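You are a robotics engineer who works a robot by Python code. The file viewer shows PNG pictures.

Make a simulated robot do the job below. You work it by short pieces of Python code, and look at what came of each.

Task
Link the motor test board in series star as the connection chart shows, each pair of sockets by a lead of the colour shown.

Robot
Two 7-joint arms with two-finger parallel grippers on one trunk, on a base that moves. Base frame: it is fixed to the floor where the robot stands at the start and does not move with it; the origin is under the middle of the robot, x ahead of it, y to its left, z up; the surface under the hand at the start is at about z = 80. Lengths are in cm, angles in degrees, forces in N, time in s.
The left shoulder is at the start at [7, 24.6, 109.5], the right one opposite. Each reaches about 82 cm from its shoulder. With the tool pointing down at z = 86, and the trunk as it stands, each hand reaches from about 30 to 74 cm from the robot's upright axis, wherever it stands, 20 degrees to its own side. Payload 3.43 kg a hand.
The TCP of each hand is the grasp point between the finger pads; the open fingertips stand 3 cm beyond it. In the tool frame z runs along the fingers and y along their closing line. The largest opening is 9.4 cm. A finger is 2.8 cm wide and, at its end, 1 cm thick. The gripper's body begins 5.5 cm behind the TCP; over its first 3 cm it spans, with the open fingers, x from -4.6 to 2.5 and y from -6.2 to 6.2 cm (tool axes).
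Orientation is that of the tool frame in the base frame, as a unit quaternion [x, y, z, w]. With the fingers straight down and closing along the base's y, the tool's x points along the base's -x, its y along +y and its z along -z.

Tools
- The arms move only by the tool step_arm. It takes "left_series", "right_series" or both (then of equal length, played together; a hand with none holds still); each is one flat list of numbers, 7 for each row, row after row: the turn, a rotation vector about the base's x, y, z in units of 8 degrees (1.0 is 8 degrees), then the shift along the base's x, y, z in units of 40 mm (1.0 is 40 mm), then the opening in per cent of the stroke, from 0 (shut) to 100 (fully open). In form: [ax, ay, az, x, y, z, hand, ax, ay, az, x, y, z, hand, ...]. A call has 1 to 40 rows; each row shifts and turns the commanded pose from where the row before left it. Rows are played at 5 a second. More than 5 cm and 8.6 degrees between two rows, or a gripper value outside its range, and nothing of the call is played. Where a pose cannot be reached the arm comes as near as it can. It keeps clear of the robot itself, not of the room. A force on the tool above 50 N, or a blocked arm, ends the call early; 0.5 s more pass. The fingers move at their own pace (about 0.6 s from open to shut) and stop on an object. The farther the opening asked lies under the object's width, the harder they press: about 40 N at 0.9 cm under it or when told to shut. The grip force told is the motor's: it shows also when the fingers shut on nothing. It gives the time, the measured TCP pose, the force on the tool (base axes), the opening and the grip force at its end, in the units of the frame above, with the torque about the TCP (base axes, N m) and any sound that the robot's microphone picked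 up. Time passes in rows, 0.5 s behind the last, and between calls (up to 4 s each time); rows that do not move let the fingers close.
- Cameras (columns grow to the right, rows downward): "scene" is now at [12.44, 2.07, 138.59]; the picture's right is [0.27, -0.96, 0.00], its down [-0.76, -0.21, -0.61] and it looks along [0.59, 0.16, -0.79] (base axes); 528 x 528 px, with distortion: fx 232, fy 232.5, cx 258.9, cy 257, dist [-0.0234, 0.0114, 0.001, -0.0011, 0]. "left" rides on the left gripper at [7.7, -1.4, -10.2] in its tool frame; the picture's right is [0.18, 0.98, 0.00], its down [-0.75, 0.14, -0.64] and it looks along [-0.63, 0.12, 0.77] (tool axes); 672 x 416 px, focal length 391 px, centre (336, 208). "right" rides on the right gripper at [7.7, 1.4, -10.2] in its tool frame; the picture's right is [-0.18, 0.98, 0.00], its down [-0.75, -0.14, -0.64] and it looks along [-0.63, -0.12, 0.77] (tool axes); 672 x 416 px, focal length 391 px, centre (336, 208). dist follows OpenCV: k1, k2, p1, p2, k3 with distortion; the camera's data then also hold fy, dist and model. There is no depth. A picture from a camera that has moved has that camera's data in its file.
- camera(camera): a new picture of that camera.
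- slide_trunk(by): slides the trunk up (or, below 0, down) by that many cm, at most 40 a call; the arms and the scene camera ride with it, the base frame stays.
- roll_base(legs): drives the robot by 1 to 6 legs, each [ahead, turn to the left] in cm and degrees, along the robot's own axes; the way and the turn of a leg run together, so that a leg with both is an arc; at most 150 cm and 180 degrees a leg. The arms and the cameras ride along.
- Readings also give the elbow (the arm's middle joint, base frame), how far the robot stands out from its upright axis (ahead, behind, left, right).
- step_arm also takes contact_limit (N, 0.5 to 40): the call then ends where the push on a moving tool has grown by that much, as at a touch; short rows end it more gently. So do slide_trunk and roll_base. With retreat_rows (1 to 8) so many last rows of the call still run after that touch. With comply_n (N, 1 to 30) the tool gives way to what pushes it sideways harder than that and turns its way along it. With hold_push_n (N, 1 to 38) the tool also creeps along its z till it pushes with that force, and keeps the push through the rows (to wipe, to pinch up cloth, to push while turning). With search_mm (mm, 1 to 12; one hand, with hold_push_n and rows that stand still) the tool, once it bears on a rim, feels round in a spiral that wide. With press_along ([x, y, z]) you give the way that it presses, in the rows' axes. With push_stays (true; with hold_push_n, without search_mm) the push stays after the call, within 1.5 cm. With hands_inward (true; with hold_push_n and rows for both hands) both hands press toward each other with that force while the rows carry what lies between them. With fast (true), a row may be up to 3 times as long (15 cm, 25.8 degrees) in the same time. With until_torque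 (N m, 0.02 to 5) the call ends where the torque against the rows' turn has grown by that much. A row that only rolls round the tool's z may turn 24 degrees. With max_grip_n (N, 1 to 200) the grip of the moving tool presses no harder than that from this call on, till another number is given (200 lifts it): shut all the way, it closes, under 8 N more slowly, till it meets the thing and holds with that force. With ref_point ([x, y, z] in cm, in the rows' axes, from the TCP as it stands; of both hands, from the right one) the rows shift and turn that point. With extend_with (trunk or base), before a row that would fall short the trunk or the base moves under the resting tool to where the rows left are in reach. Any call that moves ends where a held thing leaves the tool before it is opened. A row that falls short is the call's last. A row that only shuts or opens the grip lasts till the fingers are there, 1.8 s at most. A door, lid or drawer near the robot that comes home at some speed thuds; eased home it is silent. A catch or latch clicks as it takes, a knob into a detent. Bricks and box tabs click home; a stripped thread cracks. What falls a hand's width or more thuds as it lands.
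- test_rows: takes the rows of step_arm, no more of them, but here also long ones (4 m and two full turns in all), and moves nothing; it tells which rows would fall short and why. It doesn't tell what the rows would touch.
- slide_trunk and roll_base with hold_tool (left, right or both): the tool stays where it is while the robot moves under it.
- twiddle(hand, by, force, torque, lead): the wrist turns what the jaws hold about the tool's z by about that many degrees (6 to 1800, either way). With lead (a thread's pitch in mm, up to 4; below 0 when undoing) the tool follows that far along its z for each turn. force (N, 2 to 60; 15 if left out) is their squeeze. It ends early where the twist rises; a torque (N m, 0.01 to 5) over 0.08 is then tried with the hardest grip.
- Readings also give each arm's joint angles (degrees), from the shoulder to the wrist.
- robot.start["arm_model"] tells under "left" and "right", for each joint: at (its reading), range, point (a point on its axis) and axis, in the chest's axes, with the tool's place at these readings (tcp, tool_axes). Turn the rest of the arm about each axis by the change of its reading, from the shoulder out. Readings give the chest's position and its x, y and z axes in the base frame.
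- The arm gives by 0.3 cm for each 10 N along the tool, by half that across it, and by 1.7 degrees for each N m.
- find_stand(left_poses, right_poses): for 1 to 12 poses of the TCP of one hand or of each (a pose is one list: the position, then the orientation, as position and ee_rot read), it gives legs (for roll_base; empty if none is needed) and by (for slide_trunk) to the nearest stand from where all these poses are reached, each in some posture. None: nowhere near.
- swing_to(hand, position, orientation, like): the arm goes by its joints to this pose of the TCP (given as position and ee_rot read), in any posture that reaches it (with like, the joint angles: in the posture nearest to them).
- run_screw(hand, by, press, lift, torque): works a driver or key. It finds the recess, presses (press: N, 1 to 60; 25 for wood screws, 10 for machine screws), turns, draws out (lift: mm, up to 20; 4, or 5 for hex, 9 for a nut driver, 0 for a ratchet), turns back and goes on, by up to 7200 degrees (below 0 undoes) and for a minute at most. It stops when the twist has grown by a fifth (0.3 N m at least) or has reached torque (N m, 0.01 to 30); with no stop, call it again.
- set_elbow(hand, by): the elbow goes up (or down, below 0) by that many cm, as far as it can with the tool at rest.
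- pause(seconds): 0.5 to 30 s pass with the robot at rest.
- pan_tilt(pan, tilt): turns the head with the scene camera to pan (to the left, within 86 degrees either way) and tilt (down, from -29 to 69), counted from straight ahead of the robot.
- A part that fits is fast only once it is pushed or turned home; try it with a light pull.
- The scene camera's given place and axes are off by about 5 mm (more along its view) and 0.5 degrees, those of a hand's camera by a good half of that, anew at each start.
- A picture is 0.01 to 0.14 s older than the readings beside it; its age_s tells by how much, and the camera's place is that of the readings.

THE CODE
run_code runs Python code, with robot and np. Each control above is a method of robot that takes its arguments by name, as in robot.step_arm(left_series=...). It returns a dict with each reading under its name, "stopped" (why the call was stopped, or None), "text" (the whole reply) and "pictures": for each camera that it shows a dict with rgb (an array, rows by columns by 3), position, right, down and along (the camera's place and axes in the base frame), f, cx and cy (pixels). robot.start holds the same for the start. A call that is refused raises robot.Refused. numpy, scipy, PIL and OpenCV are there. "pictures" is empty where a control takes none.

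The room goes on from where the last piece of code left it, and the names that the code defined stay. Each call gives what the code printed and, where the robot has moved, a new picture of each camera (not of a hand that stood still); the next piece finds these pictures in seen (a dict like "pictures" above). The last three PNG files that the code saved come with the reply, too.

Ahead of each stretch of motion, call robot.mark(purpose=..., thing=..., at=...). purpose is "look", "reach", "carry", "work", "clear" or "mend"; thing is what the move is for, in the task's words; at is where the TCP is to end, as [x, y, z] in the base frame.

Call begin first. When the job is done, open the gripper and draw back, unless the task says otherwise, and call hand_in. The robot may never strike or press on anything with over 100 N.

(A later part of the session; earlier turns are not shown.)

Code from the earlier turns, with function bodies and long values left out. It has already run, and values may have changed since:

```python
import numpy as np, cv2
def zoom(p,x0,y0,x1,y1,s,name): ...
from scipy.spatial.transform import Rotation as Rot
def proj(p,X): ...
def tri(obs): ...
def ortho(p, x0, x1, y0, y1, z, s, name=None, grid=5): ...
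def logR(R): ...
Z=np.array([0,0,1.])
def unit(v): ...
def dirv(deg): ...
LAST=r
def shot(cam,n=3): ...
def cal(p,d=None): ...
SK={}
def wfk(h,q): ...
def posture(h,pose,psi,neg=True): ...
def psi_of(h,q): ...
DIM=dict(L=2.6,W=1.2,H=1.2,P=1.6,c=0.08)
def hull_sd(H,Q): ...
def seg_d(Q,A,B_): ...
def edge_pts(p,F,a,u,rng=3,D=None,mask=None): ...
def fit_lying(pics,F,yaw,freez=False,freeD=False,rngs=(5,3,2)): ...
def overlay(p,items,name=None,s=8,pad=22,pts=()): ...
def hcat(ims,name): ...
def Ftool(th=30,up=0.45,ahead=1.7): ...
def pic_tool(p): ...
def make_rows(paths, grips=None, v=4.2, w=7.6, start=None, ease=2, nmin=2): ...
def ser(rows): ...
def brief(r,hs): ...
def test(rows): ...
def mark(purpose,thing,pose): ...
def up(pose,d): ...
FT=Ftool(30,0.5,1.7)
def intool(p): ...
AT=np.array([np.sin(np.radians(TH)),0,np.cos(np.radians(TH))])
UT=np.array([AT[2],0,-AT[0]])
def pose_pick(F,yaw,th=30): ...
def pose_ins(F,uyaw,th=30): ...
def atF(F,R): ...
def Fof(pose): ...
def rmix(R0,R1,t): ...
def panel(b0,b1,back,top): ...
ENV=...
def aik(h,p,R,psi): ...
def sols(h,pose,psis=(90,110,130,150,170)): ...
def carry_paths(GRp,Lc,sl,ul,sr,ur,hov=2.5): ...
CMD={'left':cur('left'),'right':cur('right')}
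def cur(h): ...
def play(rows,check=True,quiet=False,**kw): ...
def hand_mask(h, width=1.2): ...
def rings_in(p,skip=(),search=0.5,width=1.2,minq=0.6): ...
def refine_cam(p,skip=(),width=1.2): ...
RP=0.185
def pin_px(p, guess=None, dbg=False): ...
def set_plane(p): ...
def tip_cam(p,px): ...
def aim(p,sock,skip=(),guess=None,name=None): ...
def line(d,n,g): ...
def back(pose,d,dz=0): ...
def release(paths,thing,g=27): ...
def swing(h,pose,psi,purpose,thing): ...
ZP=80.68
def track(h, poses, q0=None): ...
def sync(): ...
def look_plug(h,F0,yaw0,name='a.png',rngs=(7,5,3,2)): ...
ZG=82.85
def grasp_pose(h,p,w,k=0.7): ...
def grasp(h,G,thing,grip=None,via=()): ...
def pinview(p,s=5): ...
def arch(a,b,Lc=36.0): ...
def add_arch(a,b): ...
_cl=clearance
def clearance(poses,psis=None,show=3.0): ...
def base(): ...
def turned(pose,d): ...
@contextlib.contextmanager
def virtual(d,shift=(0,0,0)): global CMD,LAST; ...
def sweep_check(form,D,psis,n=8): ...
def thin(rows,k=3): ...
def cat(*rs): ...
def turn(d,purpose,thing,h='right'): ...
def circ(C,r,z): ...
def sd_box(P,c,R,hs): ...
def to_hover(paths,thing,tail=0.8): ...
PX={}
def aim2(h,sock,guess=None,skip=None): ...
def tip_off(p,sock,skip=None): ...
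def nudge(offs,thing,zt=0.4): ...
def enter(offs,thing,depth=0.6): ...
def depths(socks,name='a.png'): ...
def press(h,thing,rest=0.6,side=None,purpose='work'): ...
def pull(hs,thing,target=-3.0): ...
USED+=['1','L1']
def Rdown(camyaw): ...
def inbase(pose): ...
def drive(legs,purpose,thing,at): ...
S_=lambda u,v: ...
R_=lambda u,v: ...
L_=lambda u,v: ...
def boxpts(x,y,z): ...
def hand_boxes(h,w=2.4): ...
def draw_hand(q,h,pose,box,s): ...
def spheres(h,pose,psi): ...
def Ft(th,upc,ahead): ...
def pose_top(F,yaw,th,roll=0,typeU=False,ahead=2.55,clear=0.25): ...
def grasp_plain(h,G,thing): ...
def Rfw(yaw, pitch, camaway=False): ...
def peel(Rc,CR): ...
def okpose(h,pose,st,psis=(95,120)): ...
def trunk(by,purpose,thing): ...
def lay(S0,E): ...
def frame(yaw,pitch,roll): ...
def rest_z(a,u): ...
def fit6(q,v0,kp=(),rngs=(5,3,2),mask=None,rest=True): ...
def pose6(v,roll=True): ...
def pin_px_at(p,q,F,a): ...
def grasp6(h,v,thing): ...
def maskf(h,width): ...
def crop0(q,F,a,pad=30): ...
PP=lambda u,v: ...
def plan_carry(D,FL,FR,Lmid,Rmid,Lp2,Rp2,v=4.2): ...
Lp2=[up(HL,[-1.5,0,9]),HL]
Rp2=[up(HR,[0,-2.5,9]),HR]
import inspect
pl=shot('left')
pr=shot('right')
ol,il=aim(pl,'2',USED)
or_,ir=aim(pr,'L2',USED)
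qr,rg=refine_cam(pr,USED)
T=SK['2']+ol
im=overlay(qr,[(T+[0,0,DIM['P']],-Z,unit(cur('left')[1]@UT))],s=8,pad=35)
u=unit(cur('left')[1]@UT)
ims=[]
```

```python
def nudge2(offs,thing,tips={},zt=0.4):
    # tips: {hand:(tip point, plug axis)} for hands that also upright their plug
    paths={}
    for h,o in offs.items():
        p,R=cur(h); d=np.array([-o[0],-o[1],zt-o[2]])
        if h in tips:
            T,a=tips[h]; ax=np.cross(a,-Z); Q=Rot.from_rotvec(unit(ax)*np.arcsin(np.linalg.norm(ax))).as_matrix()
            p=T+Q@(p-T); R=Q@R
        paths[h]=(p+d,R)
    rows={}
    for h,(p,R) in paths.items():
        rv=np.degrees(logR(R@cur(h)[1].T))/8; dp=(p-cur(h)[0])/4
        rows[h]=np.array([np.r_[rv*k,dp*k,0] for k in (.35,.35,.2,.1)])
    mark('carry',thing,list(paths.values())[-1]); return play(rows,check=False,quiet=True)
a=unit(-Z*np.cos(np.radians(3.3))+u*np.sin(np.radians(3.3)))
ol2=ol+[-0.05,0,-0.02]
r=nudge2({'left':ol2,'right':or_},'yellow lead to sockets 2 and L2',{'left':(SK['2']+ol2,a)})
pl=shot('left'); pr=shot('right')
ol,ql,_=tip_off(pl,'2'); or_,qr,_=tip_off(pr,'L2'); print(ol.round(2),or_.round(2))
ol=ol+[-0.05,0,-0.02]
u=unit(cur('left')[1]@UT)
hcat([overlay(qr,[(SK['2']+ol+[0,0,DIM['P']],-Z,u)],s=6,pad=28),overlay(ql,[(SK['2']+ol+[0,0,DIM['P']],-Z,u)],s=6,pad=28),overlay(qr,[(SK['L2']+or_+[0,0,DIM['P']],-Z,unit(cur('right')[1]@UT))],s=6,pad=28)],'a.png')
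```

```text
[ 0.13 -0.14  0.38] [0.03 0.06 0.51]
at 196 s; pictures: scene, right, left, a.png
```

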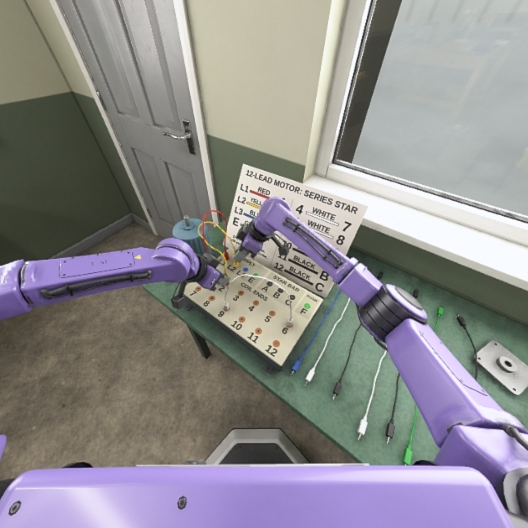

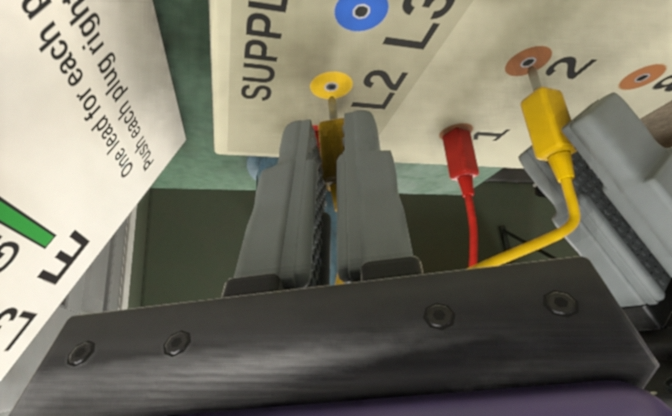

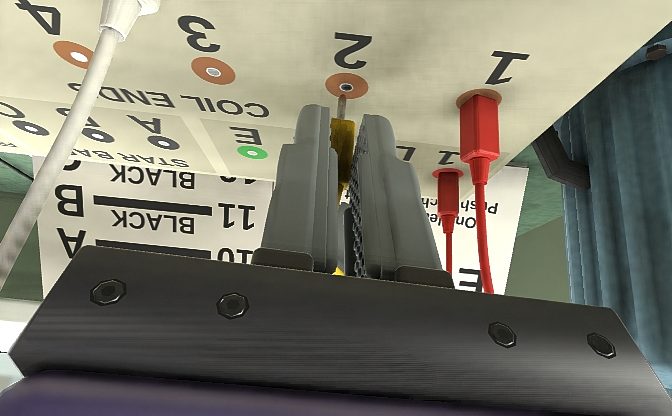

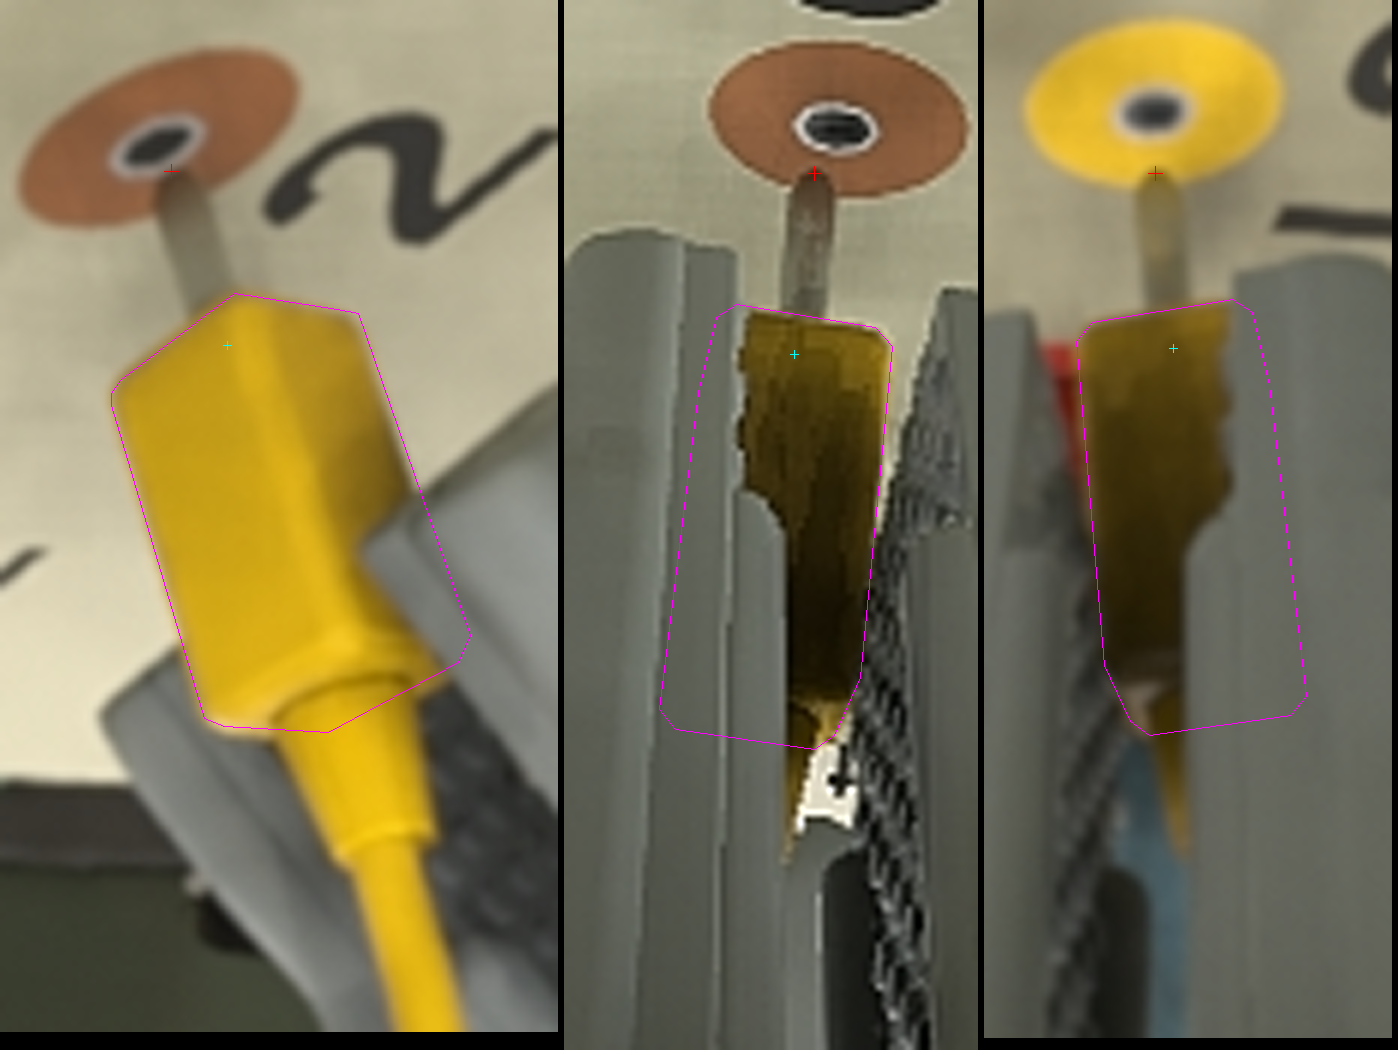

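```python
r=enter({'left':ol,'right':or_},'yellow lead into sockets 2 and L2')
d=depths({'left':'2','right':'L2'})
```

```text
t 197.3 stopped None | {}
  left [52.77, 85.96, 89.81] F [3.6, -1.5, 2.2] w 1.07 g 40.0 q [94.5, 50.9, 71.6, 113.5, -95.5, -51.5, 41.9] psi,L [100.  39.]
  right [63.96, 85.39, 89.83] F [1.1, 0.7, 4.2] w 1.07 g 39.6 q [66.0, 7.4, 119.4, 59.6, -81.1, -87.1, -10.7] psi,L [56. 57.]
   off cmd [-0.07  0.02  0.14] [-0.2  -0.34 -0.27]
   off cmd [-0.1   0.04  0.17] [ 0.49 -0.06  0.41]
left 2 tip-socket [ 0.05 -0.01 -0.34] ['3', '4', 'A', 'B', 'C']
right L2 tip-socket [-0.01  0.07 -0.48] ['2', 'L3']
at 197 s; pictures: scene, right, left, a.png
```

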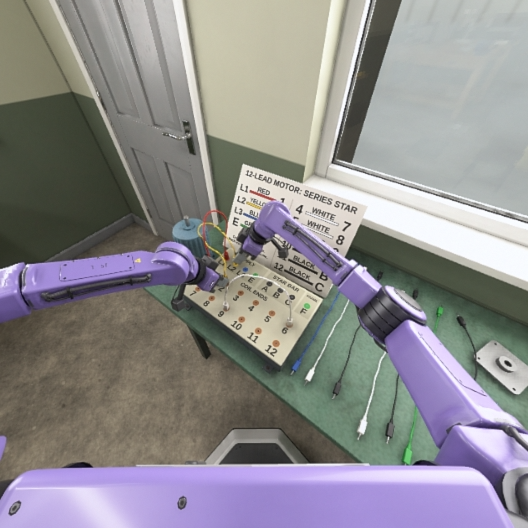

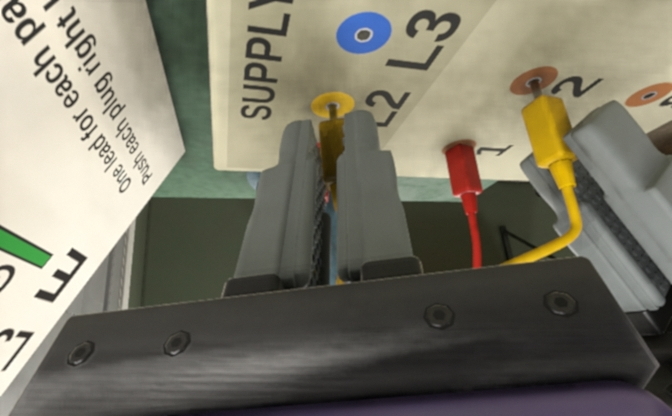

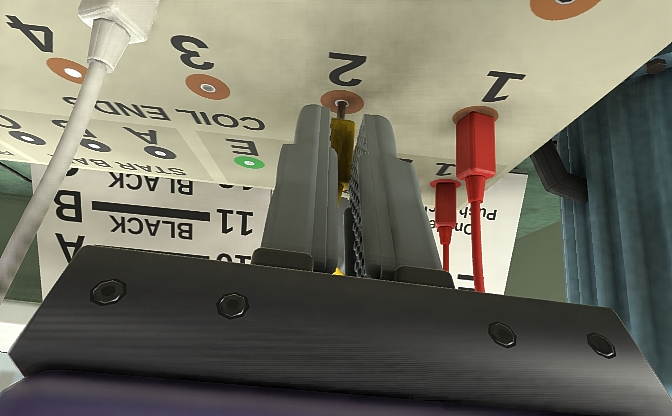

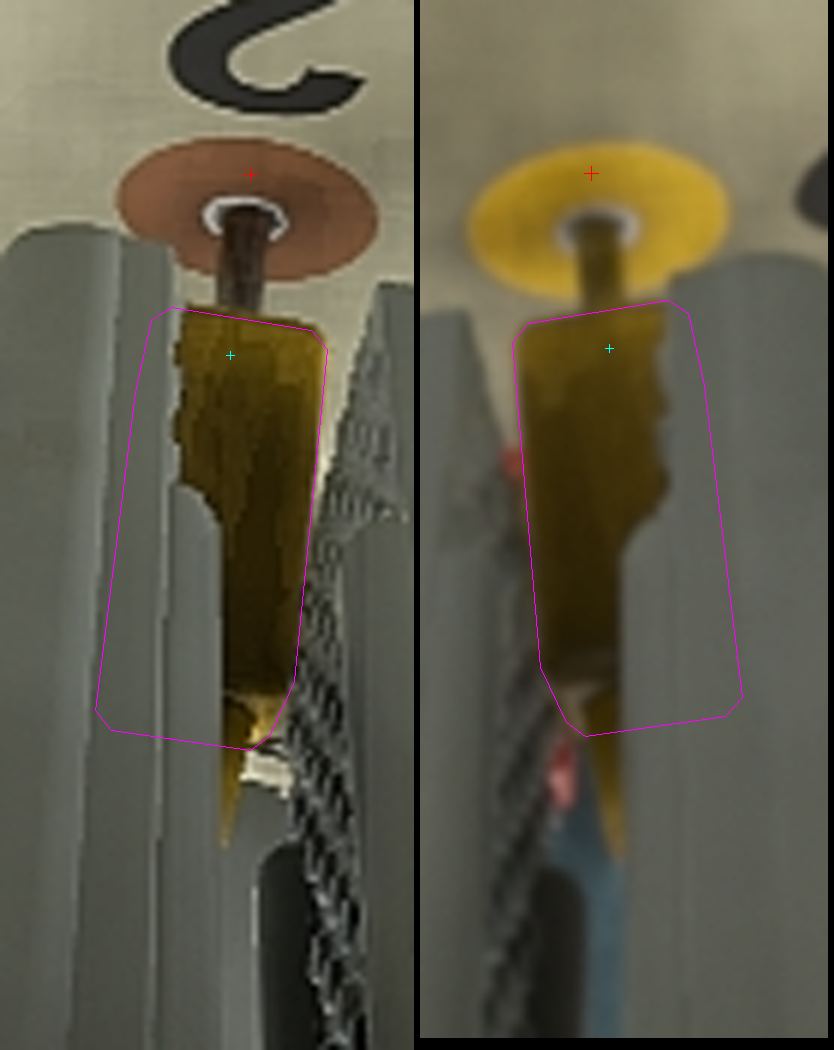

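```python
r=press('left','yellow plug home in socket 2',rest=1.0); print(r['text'][-300:] if 'snap' in r['text'] or 'click' in r['text'] else '')
r=press('right','yellow plug home in socket L2',rest=0.9)
d=depths({'left':'2','right':'L2'})
```

```text
t 199.7 stopped stopped in row 10 (left hand): the force on the tool changed by as much as was asked; the commanded pose now lies on the row's line, as far along as the tool got | {'heard': 'snap'}
  left [52.85, 86.06, 88.68] F [0.0, -0.9, 2.1] w 1.07 g 39.8 q [94.1, 50.2, 70.4, 112.9, -97.4, -50.1, 42.3] psi,L [100.  40.]
   off cmd [0. 0. 0.] [0. 0. 0.]
3.44]
chest axes: [[0.8637, 0.5041, 0.0009], [-0.5041, 0.8637, -0.0002], [-0.0009, -0.0003, 1.0]]
head pan, tilt: [-0.1, 47.9]
heard: snap
stopped in row 10 (left hand): the force on the tool changed by as much as was asked; the commanded pose now lies on the row's line, as far along as the tool got
t 202.2 stopped stopped in row 10 (right hand): the force on the tool changed by as much as was asked; the commanded pose now lies on the row's line, as far along as the tool got | {'heard': 'snap'}
  right [64.1, 85.37, 88.97] F [-1.0, -3.6, 1.3] w 1.07 g 40.0 q [66.1, 7.6, 117.6, 59.0, -81.1, -85.0, -11.8] psi,L [58. 57.]
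   off cmd [0. 0. 0.] [0. 0. 0.]
left 2 tip-socket [ 0.09 -0.02 -1.36] ['3', '4', 'A', 'B']
right L2 tip-socket [-0.    0.08 -1.42] ['2', 'L3']
at 202 s; pictures: scene, right, left, a.png
```

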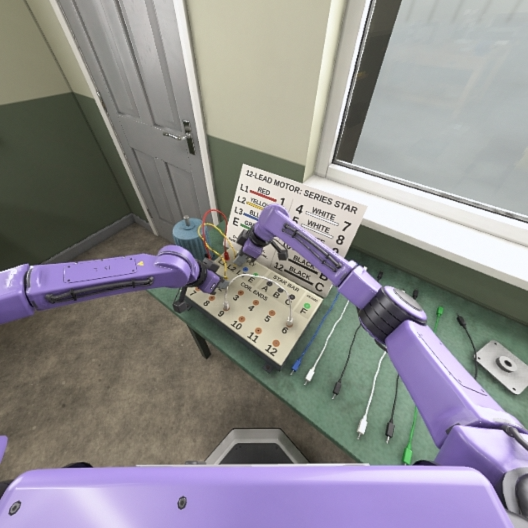

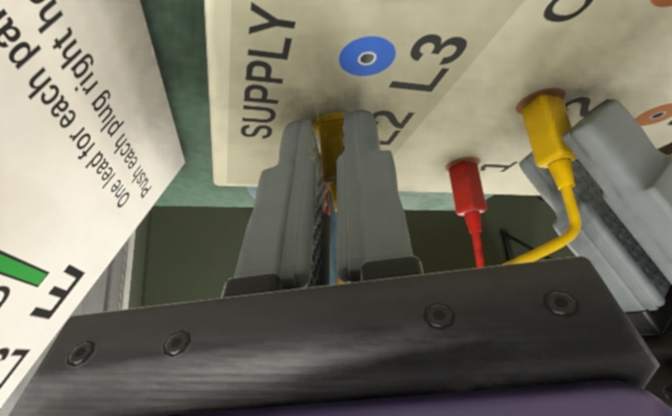

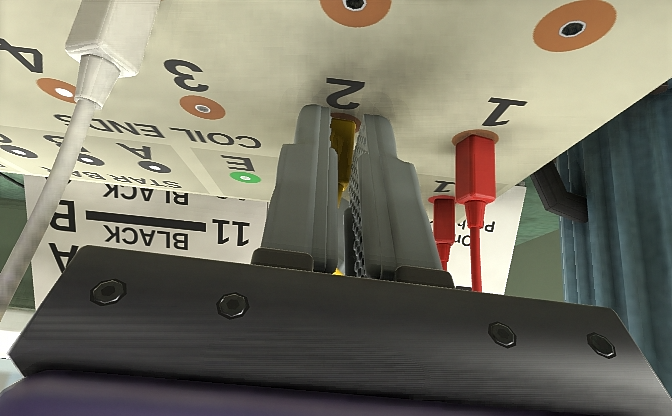

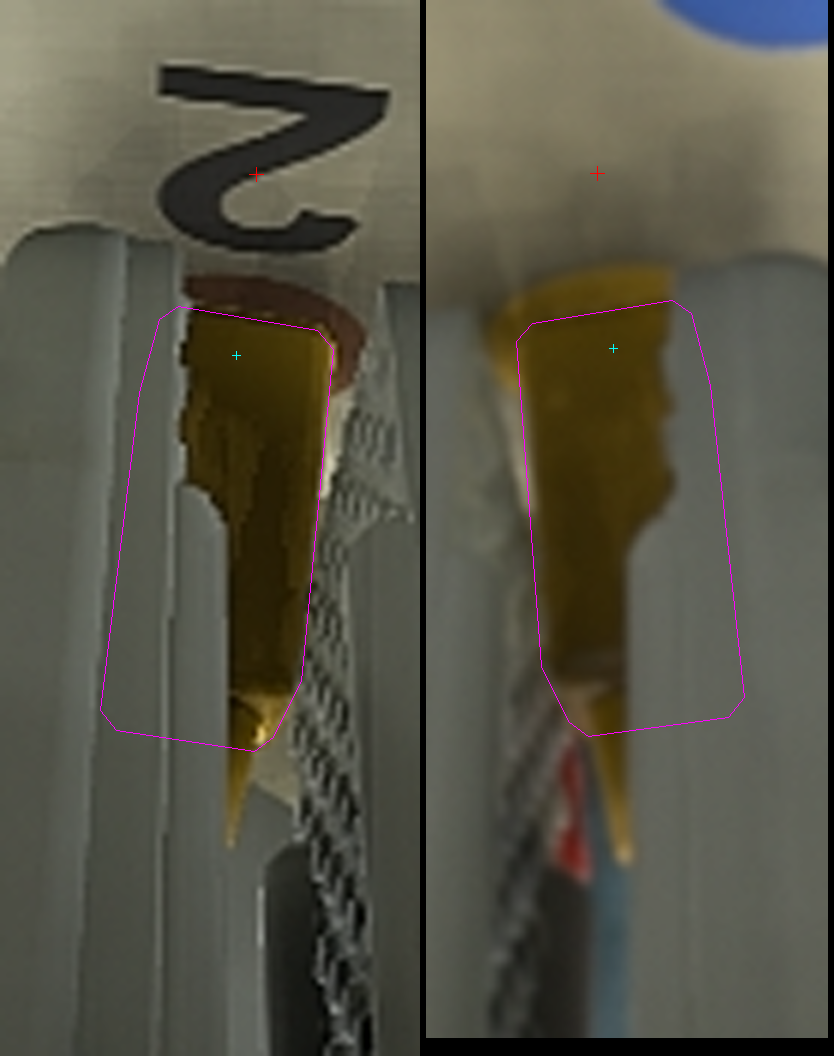

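```python
r=pull(['left','right'],'yellow lead')
d=depths({'left':'2','right':'L2'},None)
print({k:(np.round(v[0],1).tolist(),np.round(v[2],1).tolist()) for k,v in ENV.items()})
```

```text
t 202.9 stopped None | {}
  left [52.84, 86.06, 88.68] F [-0.9, -2.4, 2.4] w 1.07 g 40.2 q [94.1, 50.3, 70.3, 113.0, -97.7, -49.9, 43.1] psi,L [100.  40.]
  right [64.11, 85.35, 88.96] F [-2.2, 0.4, 0.4] w 1.07 g 40.3 q [65.9, 7.9, 117.6, 59.5, -81.1, -84.7, -11.8] psi,L [58. 57.]
   off cmd [-0.01  0.   -0.15] [-0.21 -0.09  0.66]
   off cmd [ 0.01 -0.02 -0.14] [ 0.24  0.   -0.18]
left 2 tip-socket [ 0.09 -0.02 -1.36] ['3', '4', 'A', 'B']
right L2 tip-socket [ 0.    0.07 -1.43] ['2', 'L3']
{'bench': ([62.0, 20.0, 77.1], [30, 150, 3]), 'board': ([55.6, 77.0, 82.5], [12.0, 18.1, 2.5]), 'chart': ([77.5, 77.6, 93.2], [21.0, 15.1, 0.3]), 'chart2': ([70.2, -19.1, 93.0], [21.0, 14.6, 0.3]), 'sill': ([96.0, 20.0, 96.8], [10.0, 150.0, 1.6]), 'motor': ([61.7, 103.0, 87.4], [5.6, 5.6, 7.4]), 'shaft': ([61.7, 103.0, 95.0], [0.7, 0.7, 4.4]), 'rotor': ([57.3, 0.3, 86.5], [0.6, 0.6, 6.6]), 'fan': ([57.0, 14.0, 81.6], [3.7, 3.7, 1.6]), 'plate': ([71.5, 11.0, 81.5], [3.0, 3.0, 1.5]), 'stator': ([42.0, 2.0, 82.5], [5.5, 5.5, 2.6]), 'rods': ([46.7, -16.5, 87.0], [4.2, 4.2, 6.9]), 'plug9': ([48.3, 80.4, 87.1], [0.6, 0.6, 1.9]), 'plug6': ([52.8, 63.1, 87.1], [0.6, 0.6, 1.9]), 'plug1': ([55.8, 90.9, 87.1], [0.6, 0.6, 1.9]), 'plugL1': ([63.7, 91.2, 87.1], [0.6, 0.6, 1.9]), 'rotor2': ([57.2, 0.3, 84.0], [2.6, 2.6, 4.2])}
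at 203 s; pictures: scene
```

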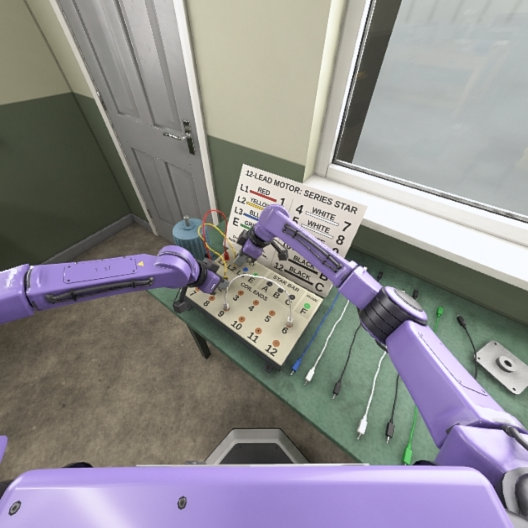

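```python
def pull2(ds,thing):
    rows={h:np.vstack([line([0,0,d],2,0),line([0,0,0],2,0)]) for h,d in ds.items()}
    mark('work',thing+', light pull',up(cur(list(ds)[-1]),[0,0,list(ds.values())[-1]])); return play(rows,check=False)
r=pull2({'left':0.25,'right':0.22},'yellow lead')
d=depths({'left':'2','right':'L2'},None)
```

```text
t 203.8 stopped None | {}
  left [52.88, 86.08, 88.7] F [-1.5, -4.2, -2.7] w 1.07 g 39.9 q [94.3, 50.1, 70.3, 112.8, -96.7, -50.2, 42.6] psi,L [100.  40.]
  right [64.12, 85.37, 88.96] F [-3.0, -1.2, -2.2] w 1.07 g 40.3 q [66.1, 7.8, 117.5, 59.4, -80.9, -84.9, -11.6] psi,L [58. 57.]
   off cmd [ 0.03  0.02 -0.38] [-0.36  0.29  0.48]
   off cmd [ 0.02  0.   -0.36] [ 0.06  0.13 -0.14]
left 2 tip-socket [ 0.09 -0.02 -1.37] ['3', '4', 'A', 'B']
right L2 tip-socket [ 0.    0.07 -1.43] ['2', 'L3']
at 204 s; pictures: scene
```

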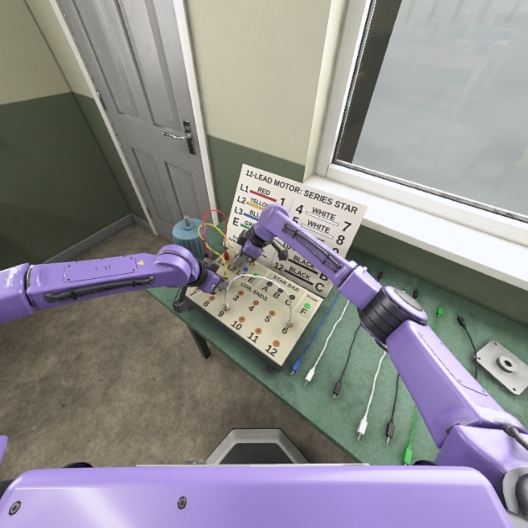

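```python
USED+=['2','L2']
print(FT,AT,UT)
FB=np.array([88,53.1,ZP])
for hd in (10,5,0,-5):
    with virtual(hd-base()[2]):
        for yaw in (7,10,14):
            G=pose_pick(FB,yaw); print(hd,yaw,[ (psi,None if posture('right',G,psi) is None else posture('right',G,psi).round(0).tolist()) for psi in (60,100)])
        for yaw in (153,):
            G=pose_pick([46,57,ZP],yaw); print('  L',hd,yaw,[ (psi,None if posture('left',G,psi) is None else posture('left',G,psi).round(0).tolist()) for psi in (110,140)])
with virtual(5-base()[2]):
    for yaw in (5,9,12,15):
        G=pose_pick(FB,yaw); print(yaw); _cl({'right':[G]},{'right':80},3.0)
```

```text
[-0.0669873   0.          4.22224319] [0.5       0.        0.8660254] [ 0.8660254  0.        -0.5      ]
10 7 [(60, None), (100, [77.0, 20.0, 72.0, 71.0, -149.0, -59.0, -66.0])]
10 10 [(60, None), (100, [77.0, 22.0, 72.0, 72.0, -152.0, -55.0, -68.0])]
10 14 [(60, None), (100, [77.0, 24.0, 73.0, 74.0, -154.0, -50.0, -72.0])]
  L 10 153 [(110, None), (140, None)]
5 7 [(60, None), (100, [77.0, 11.0, 72.0, 63.0, -149.0, -55.0, -69.0])]
5 10 [(60, None), (100, [77.0, 13.0, 72.0, 65.0, -151.0, -51.0, -72.0])]
5 14 [(60, None), (100, [77.0, 15.0, 72.0, 66.0, -153.0, -46.0, -75.0])]
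  L 5 153 [(110, [81.0, -6.0, 61.0, 57.0, 12.0, -152.0, 94.0]), (140, [93.0, -16.0, 38.0, 57.0, 21.0, -134.0, 70.0])]
0 7 [(60, None), (100, [76.0, 2.0, 71.0, 54.0, -148.0, -50.0, -74.0])]
0 10 [(60, None), (100, [76.0, 4.0, 71.0, 55.0, -150.0, -46.0, -76.0])]
0 14 [(60, [56.0, 6.0, 109.0, 57.0, -164.0, -46.0, -107.0]), (100, [76.0, 6.0, 72.0, 57.0, -151.0, -42.0, -80.0])]
  L 0 153 [(110, [83.0, 2.0, 61.0, 66.0, 6.0, -144.0, 91.0]), (140, [96.0, -9.0, 38.0, 66.0, 17.0, -127.0, 67.0])]
-5 7 [(60, None), (100, [75.0, -9.0, 70.0, 42.0, -146.0, -43.0, -80.0])]
-5 10 [(60, None), (100, [75.0, -7.0, 71.0, 44.0, -148.0, -40.0, -82.0])]
-5 14 [(60, [59.0, -4.0, 106.0, 46.0, -163.0, -40.0, -111.0]), (100, [75.0, -4.0, 71.0, 46.0, -149.0, -36.0, -86.0])]
  L -5 153 [(110, [84.0, 10.0, 61.0, 73.0, 2.0, -138.0, 90.0]), (140, [98.0, -2.0, 37.0, 73.0, 13.0, -120.0, 65.0])]
5
clear {'arms': (7.3, 0, 'fing2', 'wrist'), 'r:bench': (1.9, 0, 'fing2'), 'r:chart': (1.1, 0, 'body')} plug gap max 24.8
9
clear {'arms': (8.6, 0, 'fing2', 'wrist'), 'r:bench': (1.9, 0, 'fing2'), 'r:chart': (1.2, 0, 'body')} plug gap max 24.8
12
clear {'arms': (9.6, 0, 'fing2', 'wrist'), 'r:bench': (1.9, 0, 'fing2'), 'r:chart': (1.5, 0, 'body')} plug gap max 24.8
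15
clear {'arms': (10.7, 0, 'fing2', 'wrist'), 'r:bench': (1.9, 0, 'fing2'), 'r:chart': (1.9, 0, 'body')} plug gap max 24.8
at 204 s; pictures: none, as the robot has not moved
```

```python
D=0-base()[2]
GL0=pose_pick([46,56.8,ZP],155); GR0=pose_pick(FB,5)
Lc,Rc=cur('left'),cur('right')
gl,gr=turned(GL0,-D),turned(GR0,-D)
Lp=[back(Lc,7.5),atF([45,86.5,100.5],rmix(Lc[1],gl[1],0.10)),atF([39.5,84,106],rmix(Lc[1],gl[1],0.42))]
Rp=[back(Rc,7.5),atF([65.3,81,98],rmix(Rc[1],gr[1],0.08)),atF([66,76,102],rmix(Rc[1],gr[1],0.42))]
rows,poses=make_rows({'left':Lp,'right':Rp},{'left':[27]*3,'right':[27]*3}); print(len(rows['left'])); print(test(rows)); clearance(poses)
add_arch('2','L2')
qs={h:track(h,poses[h])[-1][0] for h in poses}; ps={h:psi_of(h,qs[h])[0] for h in qs}; print(qs,ps)
sweep_check({'left':Lp[-1],'right':Rp[-1]},D,ps)
PR=up(GR0,[-3.5,-0.6,3])
with virtual(D):
    s={'right':turned(Rp[-1],D),'left':turned(Lp[-1],D)}; print(Fof(s['right']),Fof(s['left']))
    CMD.update(s)
    mid=atF([79,48,91],rmix(s['right'][1],GR0[1],0.75))
    rows2,p2=make_rows({'right':[mid,PR,GR0]}); print(len(rows2['right']))
    for q,e in track('right',p2['right'],qs['right'])[::3]: print(q.round(0),round(e,2),np.round(psi_of('right',q)))
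    clearance(p2,{'right':90,'left':100})
r2,_=make_rows({'right':[turned(P,-D) for P in (mid,PR,GR0)]},start={'right':Rp[-1]})
```

```text
12
every row is in reach
clear {'arms': (6.7, 0, 'finger', 'fing2'), 'l:plug9': (2.9, 0, 'fing2'), 'l:plug1': (1.9, 0, 'fing2')} plug gap max 28.0
  arches {'l:9-6': (1.8, 0, 'body')}
{'left': array([ 131.18644751,   46.58012587,   70.06152647,  112.12349202,  -16.63542108, -115.12050305,   63.44678354]), 'right': array([  81.60573914,   24.32572981,  115.53497871,   92.89235764,  -75.31777943, -117.9363144 ,  -19.66483346])} {'left': np.float64(109.31937097632542), 'right': np.float64(69.69403562435089)}
sweep {'l:9-6': (2.7, -22, 'pin')}
[ 71.88636321  45.67583193 102.        ] [ 53.00724053  65.92005893 106.        ]
14
[  82.   24.  116.   93.  -75. -118.  -20.] 0.01 [70. 47.]
[  79.   24.  113.   97.  -86. -117.  -30.] 0.0 [70. 46.]
[  74.   23.  108.   98. -107. -107.  -49.] 0.0 [71. 46.]
[  71.   22.   99.   92. -130.  -88.  -67.] 0.0 [75. 48.]
[  69.   10.   87.   70. -152.  -65.  -77.] 0.0 [82. 55.]
clear {'arms': (10.2, 6, 'body', 'wrist'), 'r:chart': (-0.3, 13, 'body'), 'r:bench': (1.9, 14, 'fing2')} plug gap max 45.1
  arches {}
at 204 s; pictures: scene
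```

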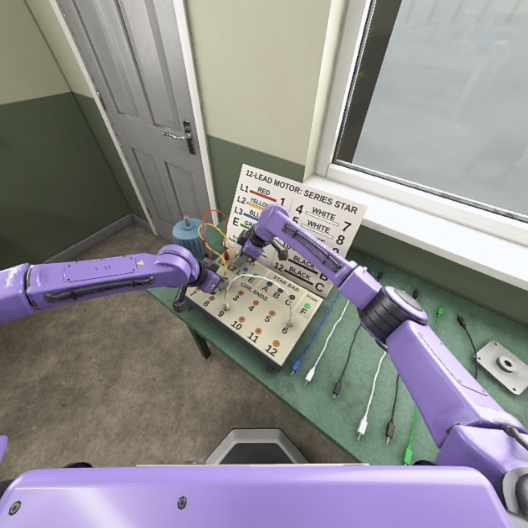

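```python
r=release({'left':Lp,'right':Rp},'yellow lead')
if r and not r['stopped']:
    ps0=shot('scene',2)
    r=turn(D,'reach','blue lead')
    zoom(ps0,160,170,330,370,5,'a.png')
```

```text
t 207.6 stopped None | {}
  left [40.01, 84.25, 110.08] F [-0.7, -0.2, -0.1] w 2.57 g 0.0 q [131.8, 45.6, 69.3, 111.5, -16.3, -115.0, 64.0] psi,L [110.  40.]
  right [64.77, 74.89, 105.62] F [-0.5, 0.4, 0.4] w 2.56 g 0.0 q [81.8, 24.3, 115.1, 93.1, -75.6, -117.2, -19.5] psi,L [70. 47.]
   off cmd [ 0.14  0.01 -0.12] [0.62 0.24 0.78]
   off cmd [-0.11  0.17 -0.25] [ 0.27 -0.05 -0.06]
turn None [12.71 50.09 -0.5 ] {'left': array([ 0.02, -0.13, -0.  ]), 'right': array([ 0.01,  0.12, -0.12])}
at 210 s; pictures: scene, right, left, a.png
```

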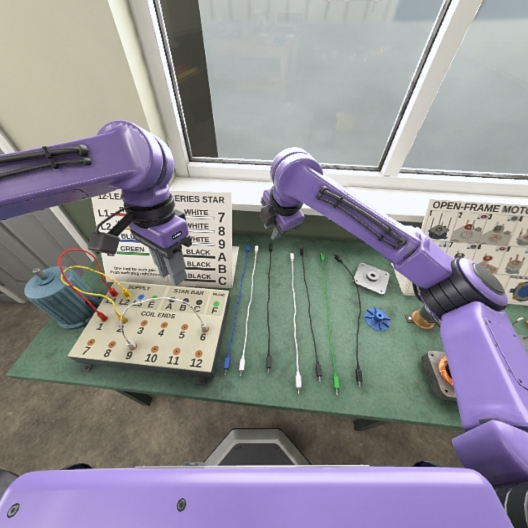

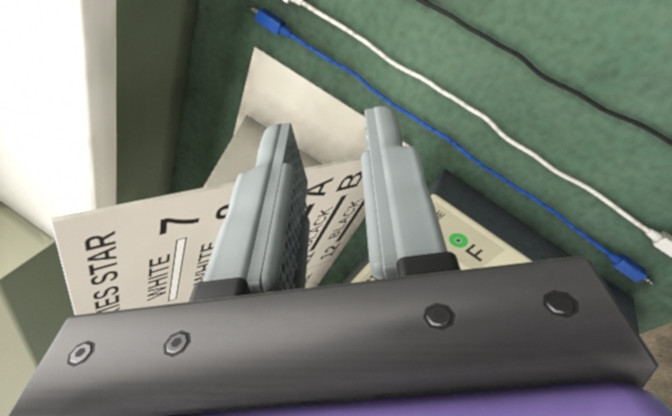

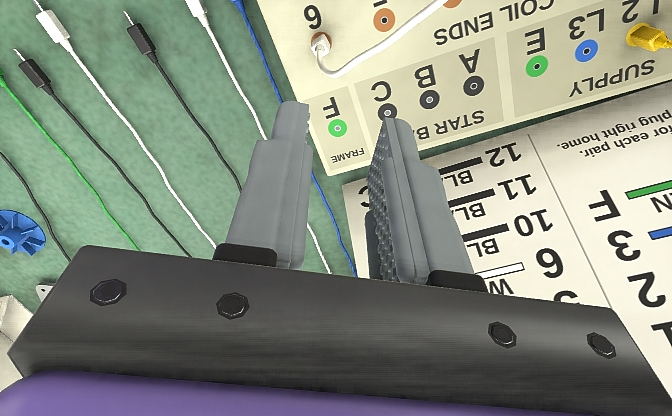

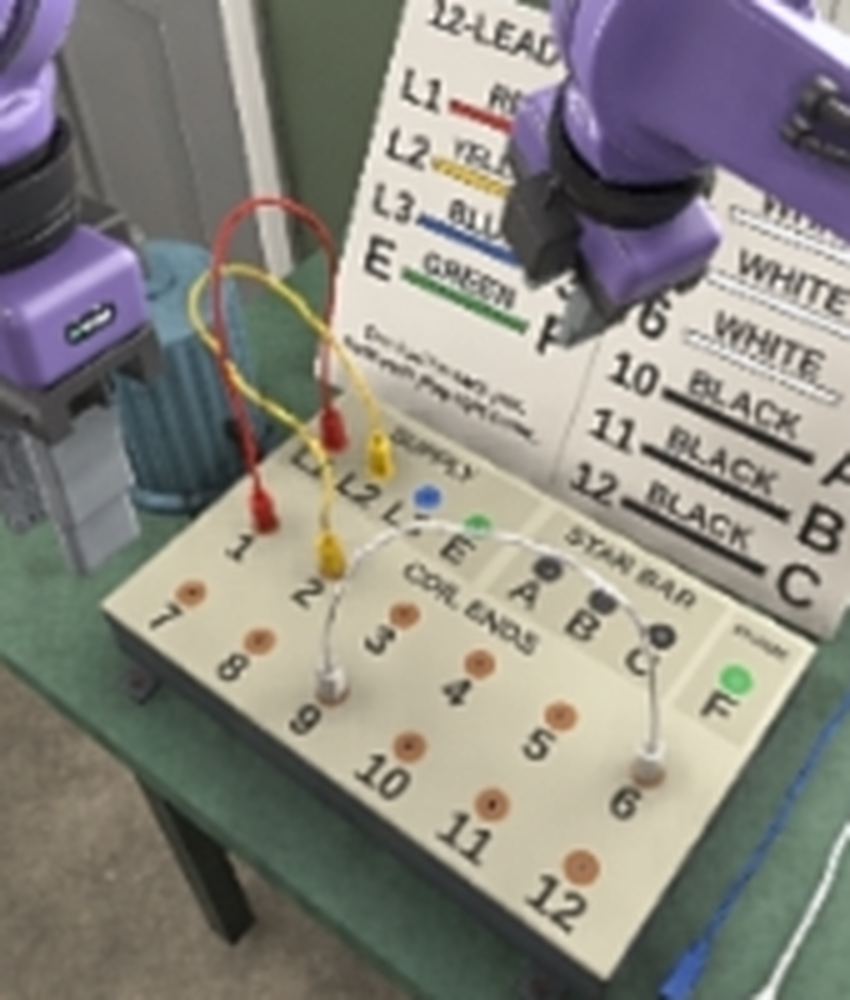

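```python
pr=shot('right',3); ps=shot('scene',3); cr=cal(pr); cs=cal(ps)
wf,m,n=fit_lying([cr],np.r_[FB[:2],ZP],-3,rngs=(12,7,5,3,2)); print('far',wf[:4].round(2),m,n)
wn,m,n=fit_lying([cr],np.r_[44.36,57.4,ZP],173.5,rngs=(5,3,2)); print('near',wn[:4].round(2),m,n)
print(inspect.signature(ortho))
ortho(cr,38,94,42,66,80.3,22,'a.png',2)
ortho(cs,36,94,14,100,80.3,12,'b.png',5)
zoom(pr,500,180,672,380,6,'c.png')
```

```text
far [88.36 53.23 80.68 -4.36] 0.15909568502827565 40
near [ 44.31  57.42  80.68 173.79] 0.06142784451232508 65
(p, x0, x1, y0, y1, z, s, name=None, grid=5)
at 210 s; pictures: a.png, b.png, c.png
```

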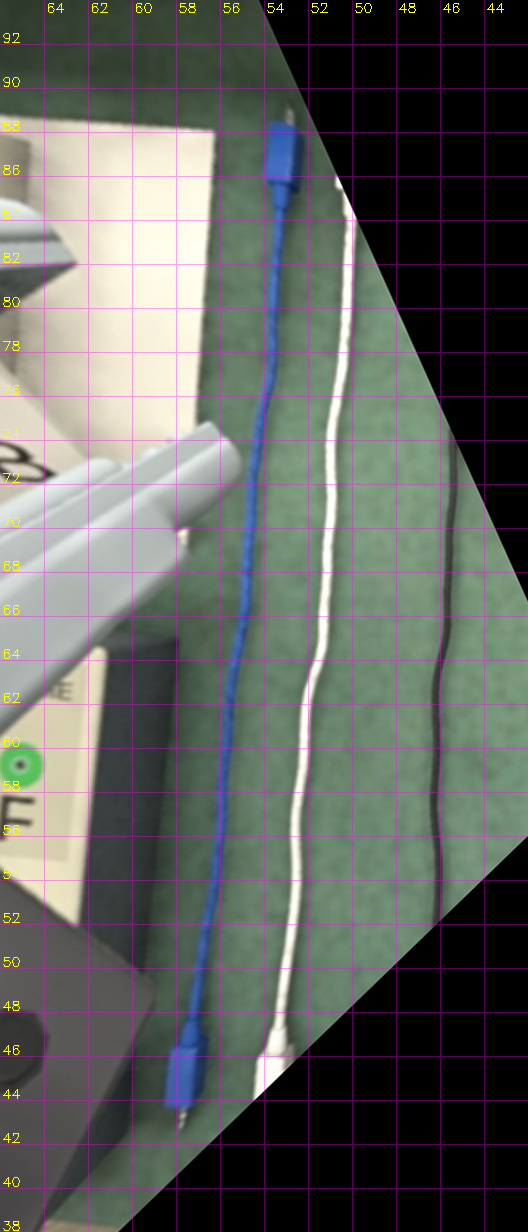

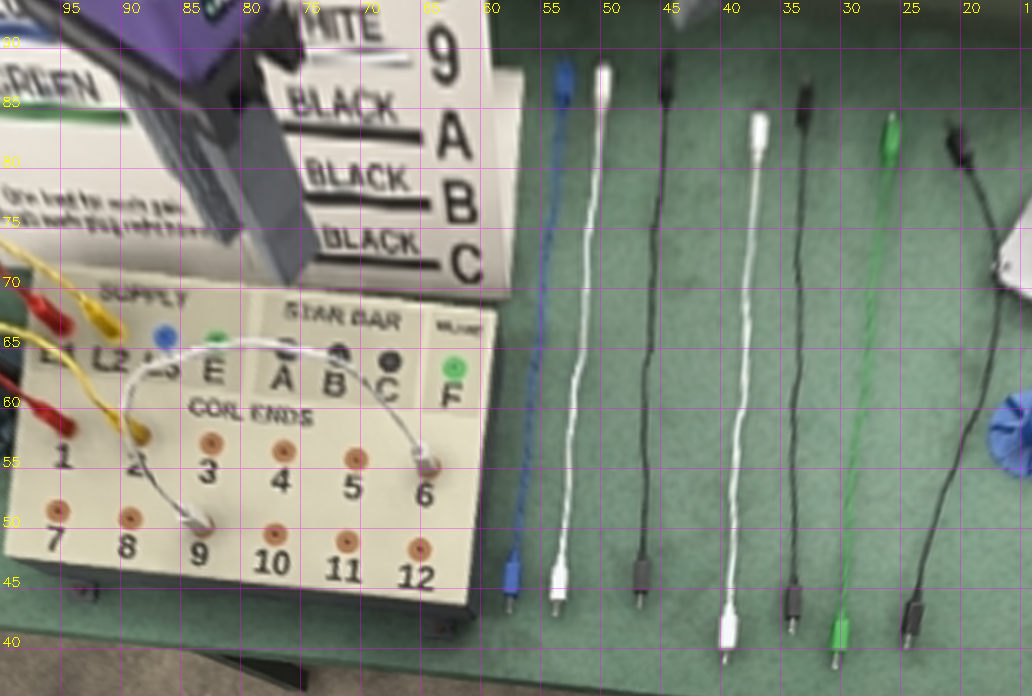

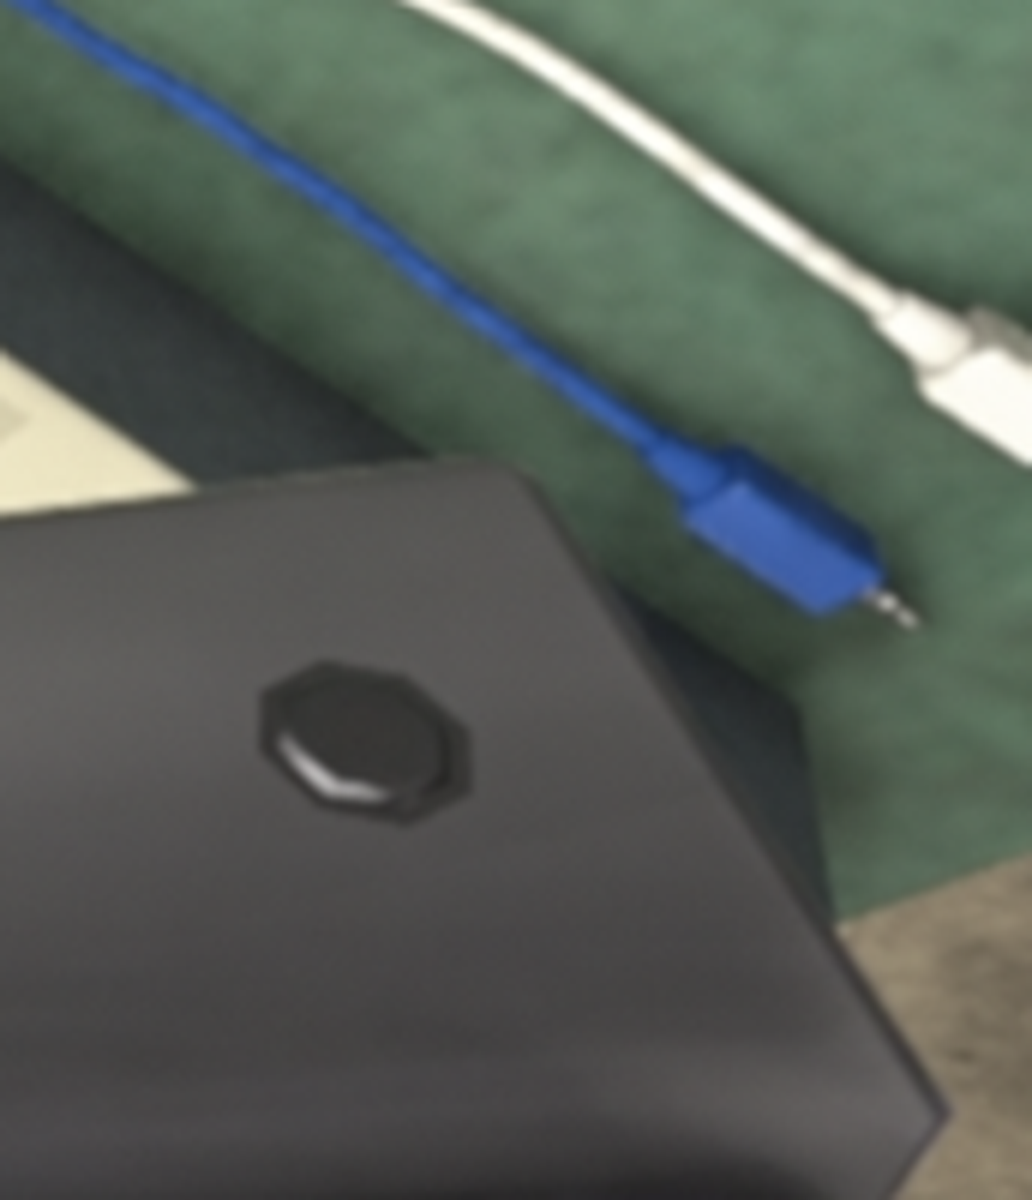

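```python
c,Rb,hs=ENV['chart']; im=ps['rgb'].copy(); im=cv2.resize(im,None,fx=4,fy=4,interpolation=cv2.INTER_CUBIC); im2=cv2.resize(pr['rgb'],None,fx=2,fy=2,interpolation=cv2.INTER_CUBIC)
cor=np.array([c+Rb@(hs*[a,b,0]) for a,b in ((1,1),(1,-1),(-1,-1),(-1,1))]); print(cor.round(1))
for q,I,s in ((cs,im,4),(cr,im2,2)):
    for i in range(4):
        P=np.linspace(cor[i],cor[(i+1)%4],30); ok=((P-q['position'])@q['along'])>2
        for x,y in proj(q,P[ok]): cv2.circle(I,(int((x+.5)*s),int((y+.5)*s)),2,(255,0,255),-1)
hcat([np.ascontiguousarray(im[700:1532,600:1200]),np.ascontiguousarray(im2[:,:1000])],'a.png')
def yawed(F,yaw,hy,side=0,d=1.6):
    C=np.array(F,float)-d*dirv(yaw); G=pose_pick(C+d*dirv(hy)+side*dirv(hy+90),hy); G[0][2]=ZG; return G
for hy in (5,8,12):
    G=yawed(wf[:3],wf[3],hy)
    for off in ([0,0,0],[-1.5,-0.8,1.5],[-2.5,-2,2.5]):
        print(hy,off,end=' '); _cl({'right':[up(G,off)]},{'right':85},3.0)
```

```text
[[ 86.   98.3 106.4]
 [ 71.   99.   80.1]
 [ 69.   57.   80.1]
 [ 84.   56.3 106.4]]
5 [0, 0, 0] clear {'arms': (19.8, 0, 'finger', 'fore'), 'r:bench': (2.0, 0, 'fing2'), 'r:chart': (0.8, 0, 'flange')} plug gap max 45.0
5 [-1.5, -0.8, 1.5] clear {'arms': (18.6, 0, 'finger', 'wrist'), 'r:chart': (-0.2, 0, 'body')} plug gap max 43.3
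5 [-2.5, -2, 2.5] clear {'arms': (18.2, 0, 'finger', 'wrist'), 'r:chart': (0.9, 0, 'body')} plug gap max 42.3
8 [0, 0, 0] clear {'arms': (20.5, 0, 'finger', 'wrist'), 'r:bench': (2.0, 0, 'fing2'), 'r:chart': (1.2, 0, 'body')} plug gap max 45.0
8 [-1.5, -0.8, 1.5] clear {'arms': (19.2, 0, 'finger', 'wrist'), 'r:chart': (0.2, 0, 'body')} plug gap max 43.2
8 [-2.5, -2, 2.5] clear {'arms': (18.8, 0, 'finger', 'wrist'), 'r:chart': (1.4, 0, 'body')} plug gap max 42.3
12 [0, 0, 0] clear {'arms': (21.3, 0, 'finger', 'wrist'), 'r:bench': (2.0, 0, 'fing2'), 'r:chart': (1.3, 0, 'body')} plug gap max 45.0
12 [-1.5, -0.8, 1.5] clear {'arms': (20.1, 0, 'finger', 'wrist'), 'r:chart': (0.9, 0, 'body')} plug gap max 43.2
12 [-2.5, -2, 2.5] clear {'arms': (19.8, 0, 'finger', 'wrist'), 'r:chart': (2.0, 0, 'body')} plug gap max 42.2
at 210 s; pictures: a.png
```

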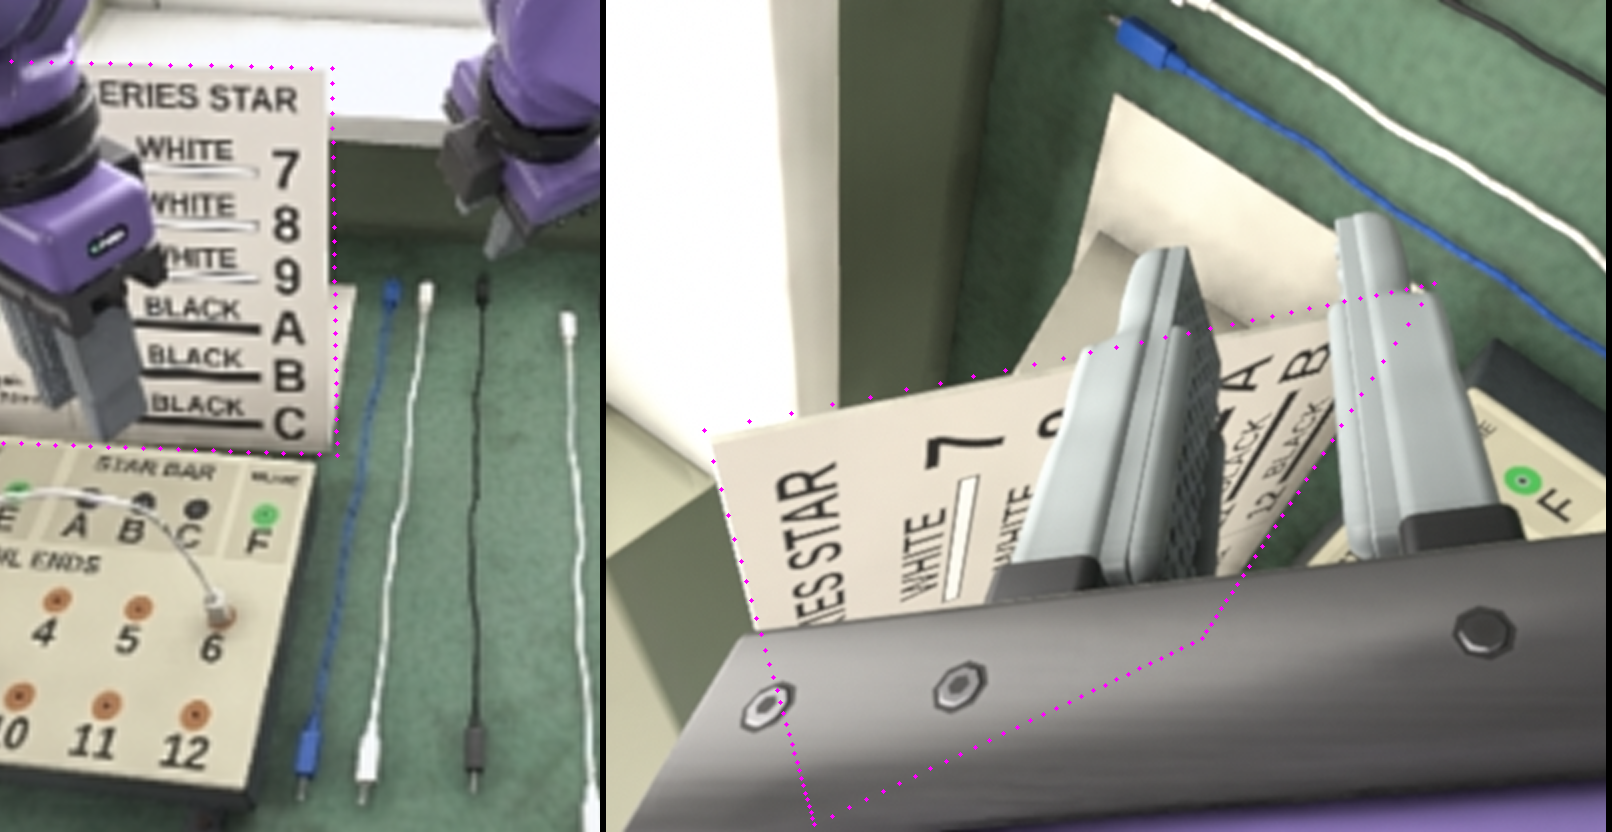

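```python
GR=yawed(wf[:3],wf[3],11); PR=up(GR,[-1.3,-1.9,2.3])
Rc=cur('right'); mid=atF([80,46.5,91],rmix(Rc[1],GR[1],0.72))
rows,poses=make_rows({'right':[mid,PR]},{'right':[28,28]})
r2,p2=make_rows({'right':[up(GR,[-0.2,-0.2,1.35]),GR]},start={'right':PR})
print(len(rows['right']),test(cat(rows,r2))); clearance({'right':poses['right']+p2['right']},{'right':80,'left':110})
mark('reach','blue lead, far plug',PR); r=play(rows)
pr,wf2=look_plug('right',wf[:3],wf[3])
```

```text
13 every row is in reach
clear {'arms': (11.6, 5, 'block', 'wrist'), 'r:chart': (0.9, 16, 'body'), 'r:bench': (2.0, 17, 'fing2')} plug gap max 45.0
  arches {}
t 213.1 stopped None | {}
  right [83.36, 51.28, 85.24] F [-0.8, 0.0, -0.8] w 2.56 g 0.0 q [69.4, 10.5, 88.7, 64.8, -152.7, -52.1, -88.7] psi,L [82. 56.]
   off cmd [-0.12  0.22  0.09] [-0.01  0.22  0.  ]
right plug [88.18 52.95 80.68 -6.43] fit 0.13 84 moved [-0.18 -0.28] cam-cmd [-0.1   0.22  0.07] read-cmd [-0.12  0.22  0.09]
at 213 s; pictures: scene, right, a.png
```

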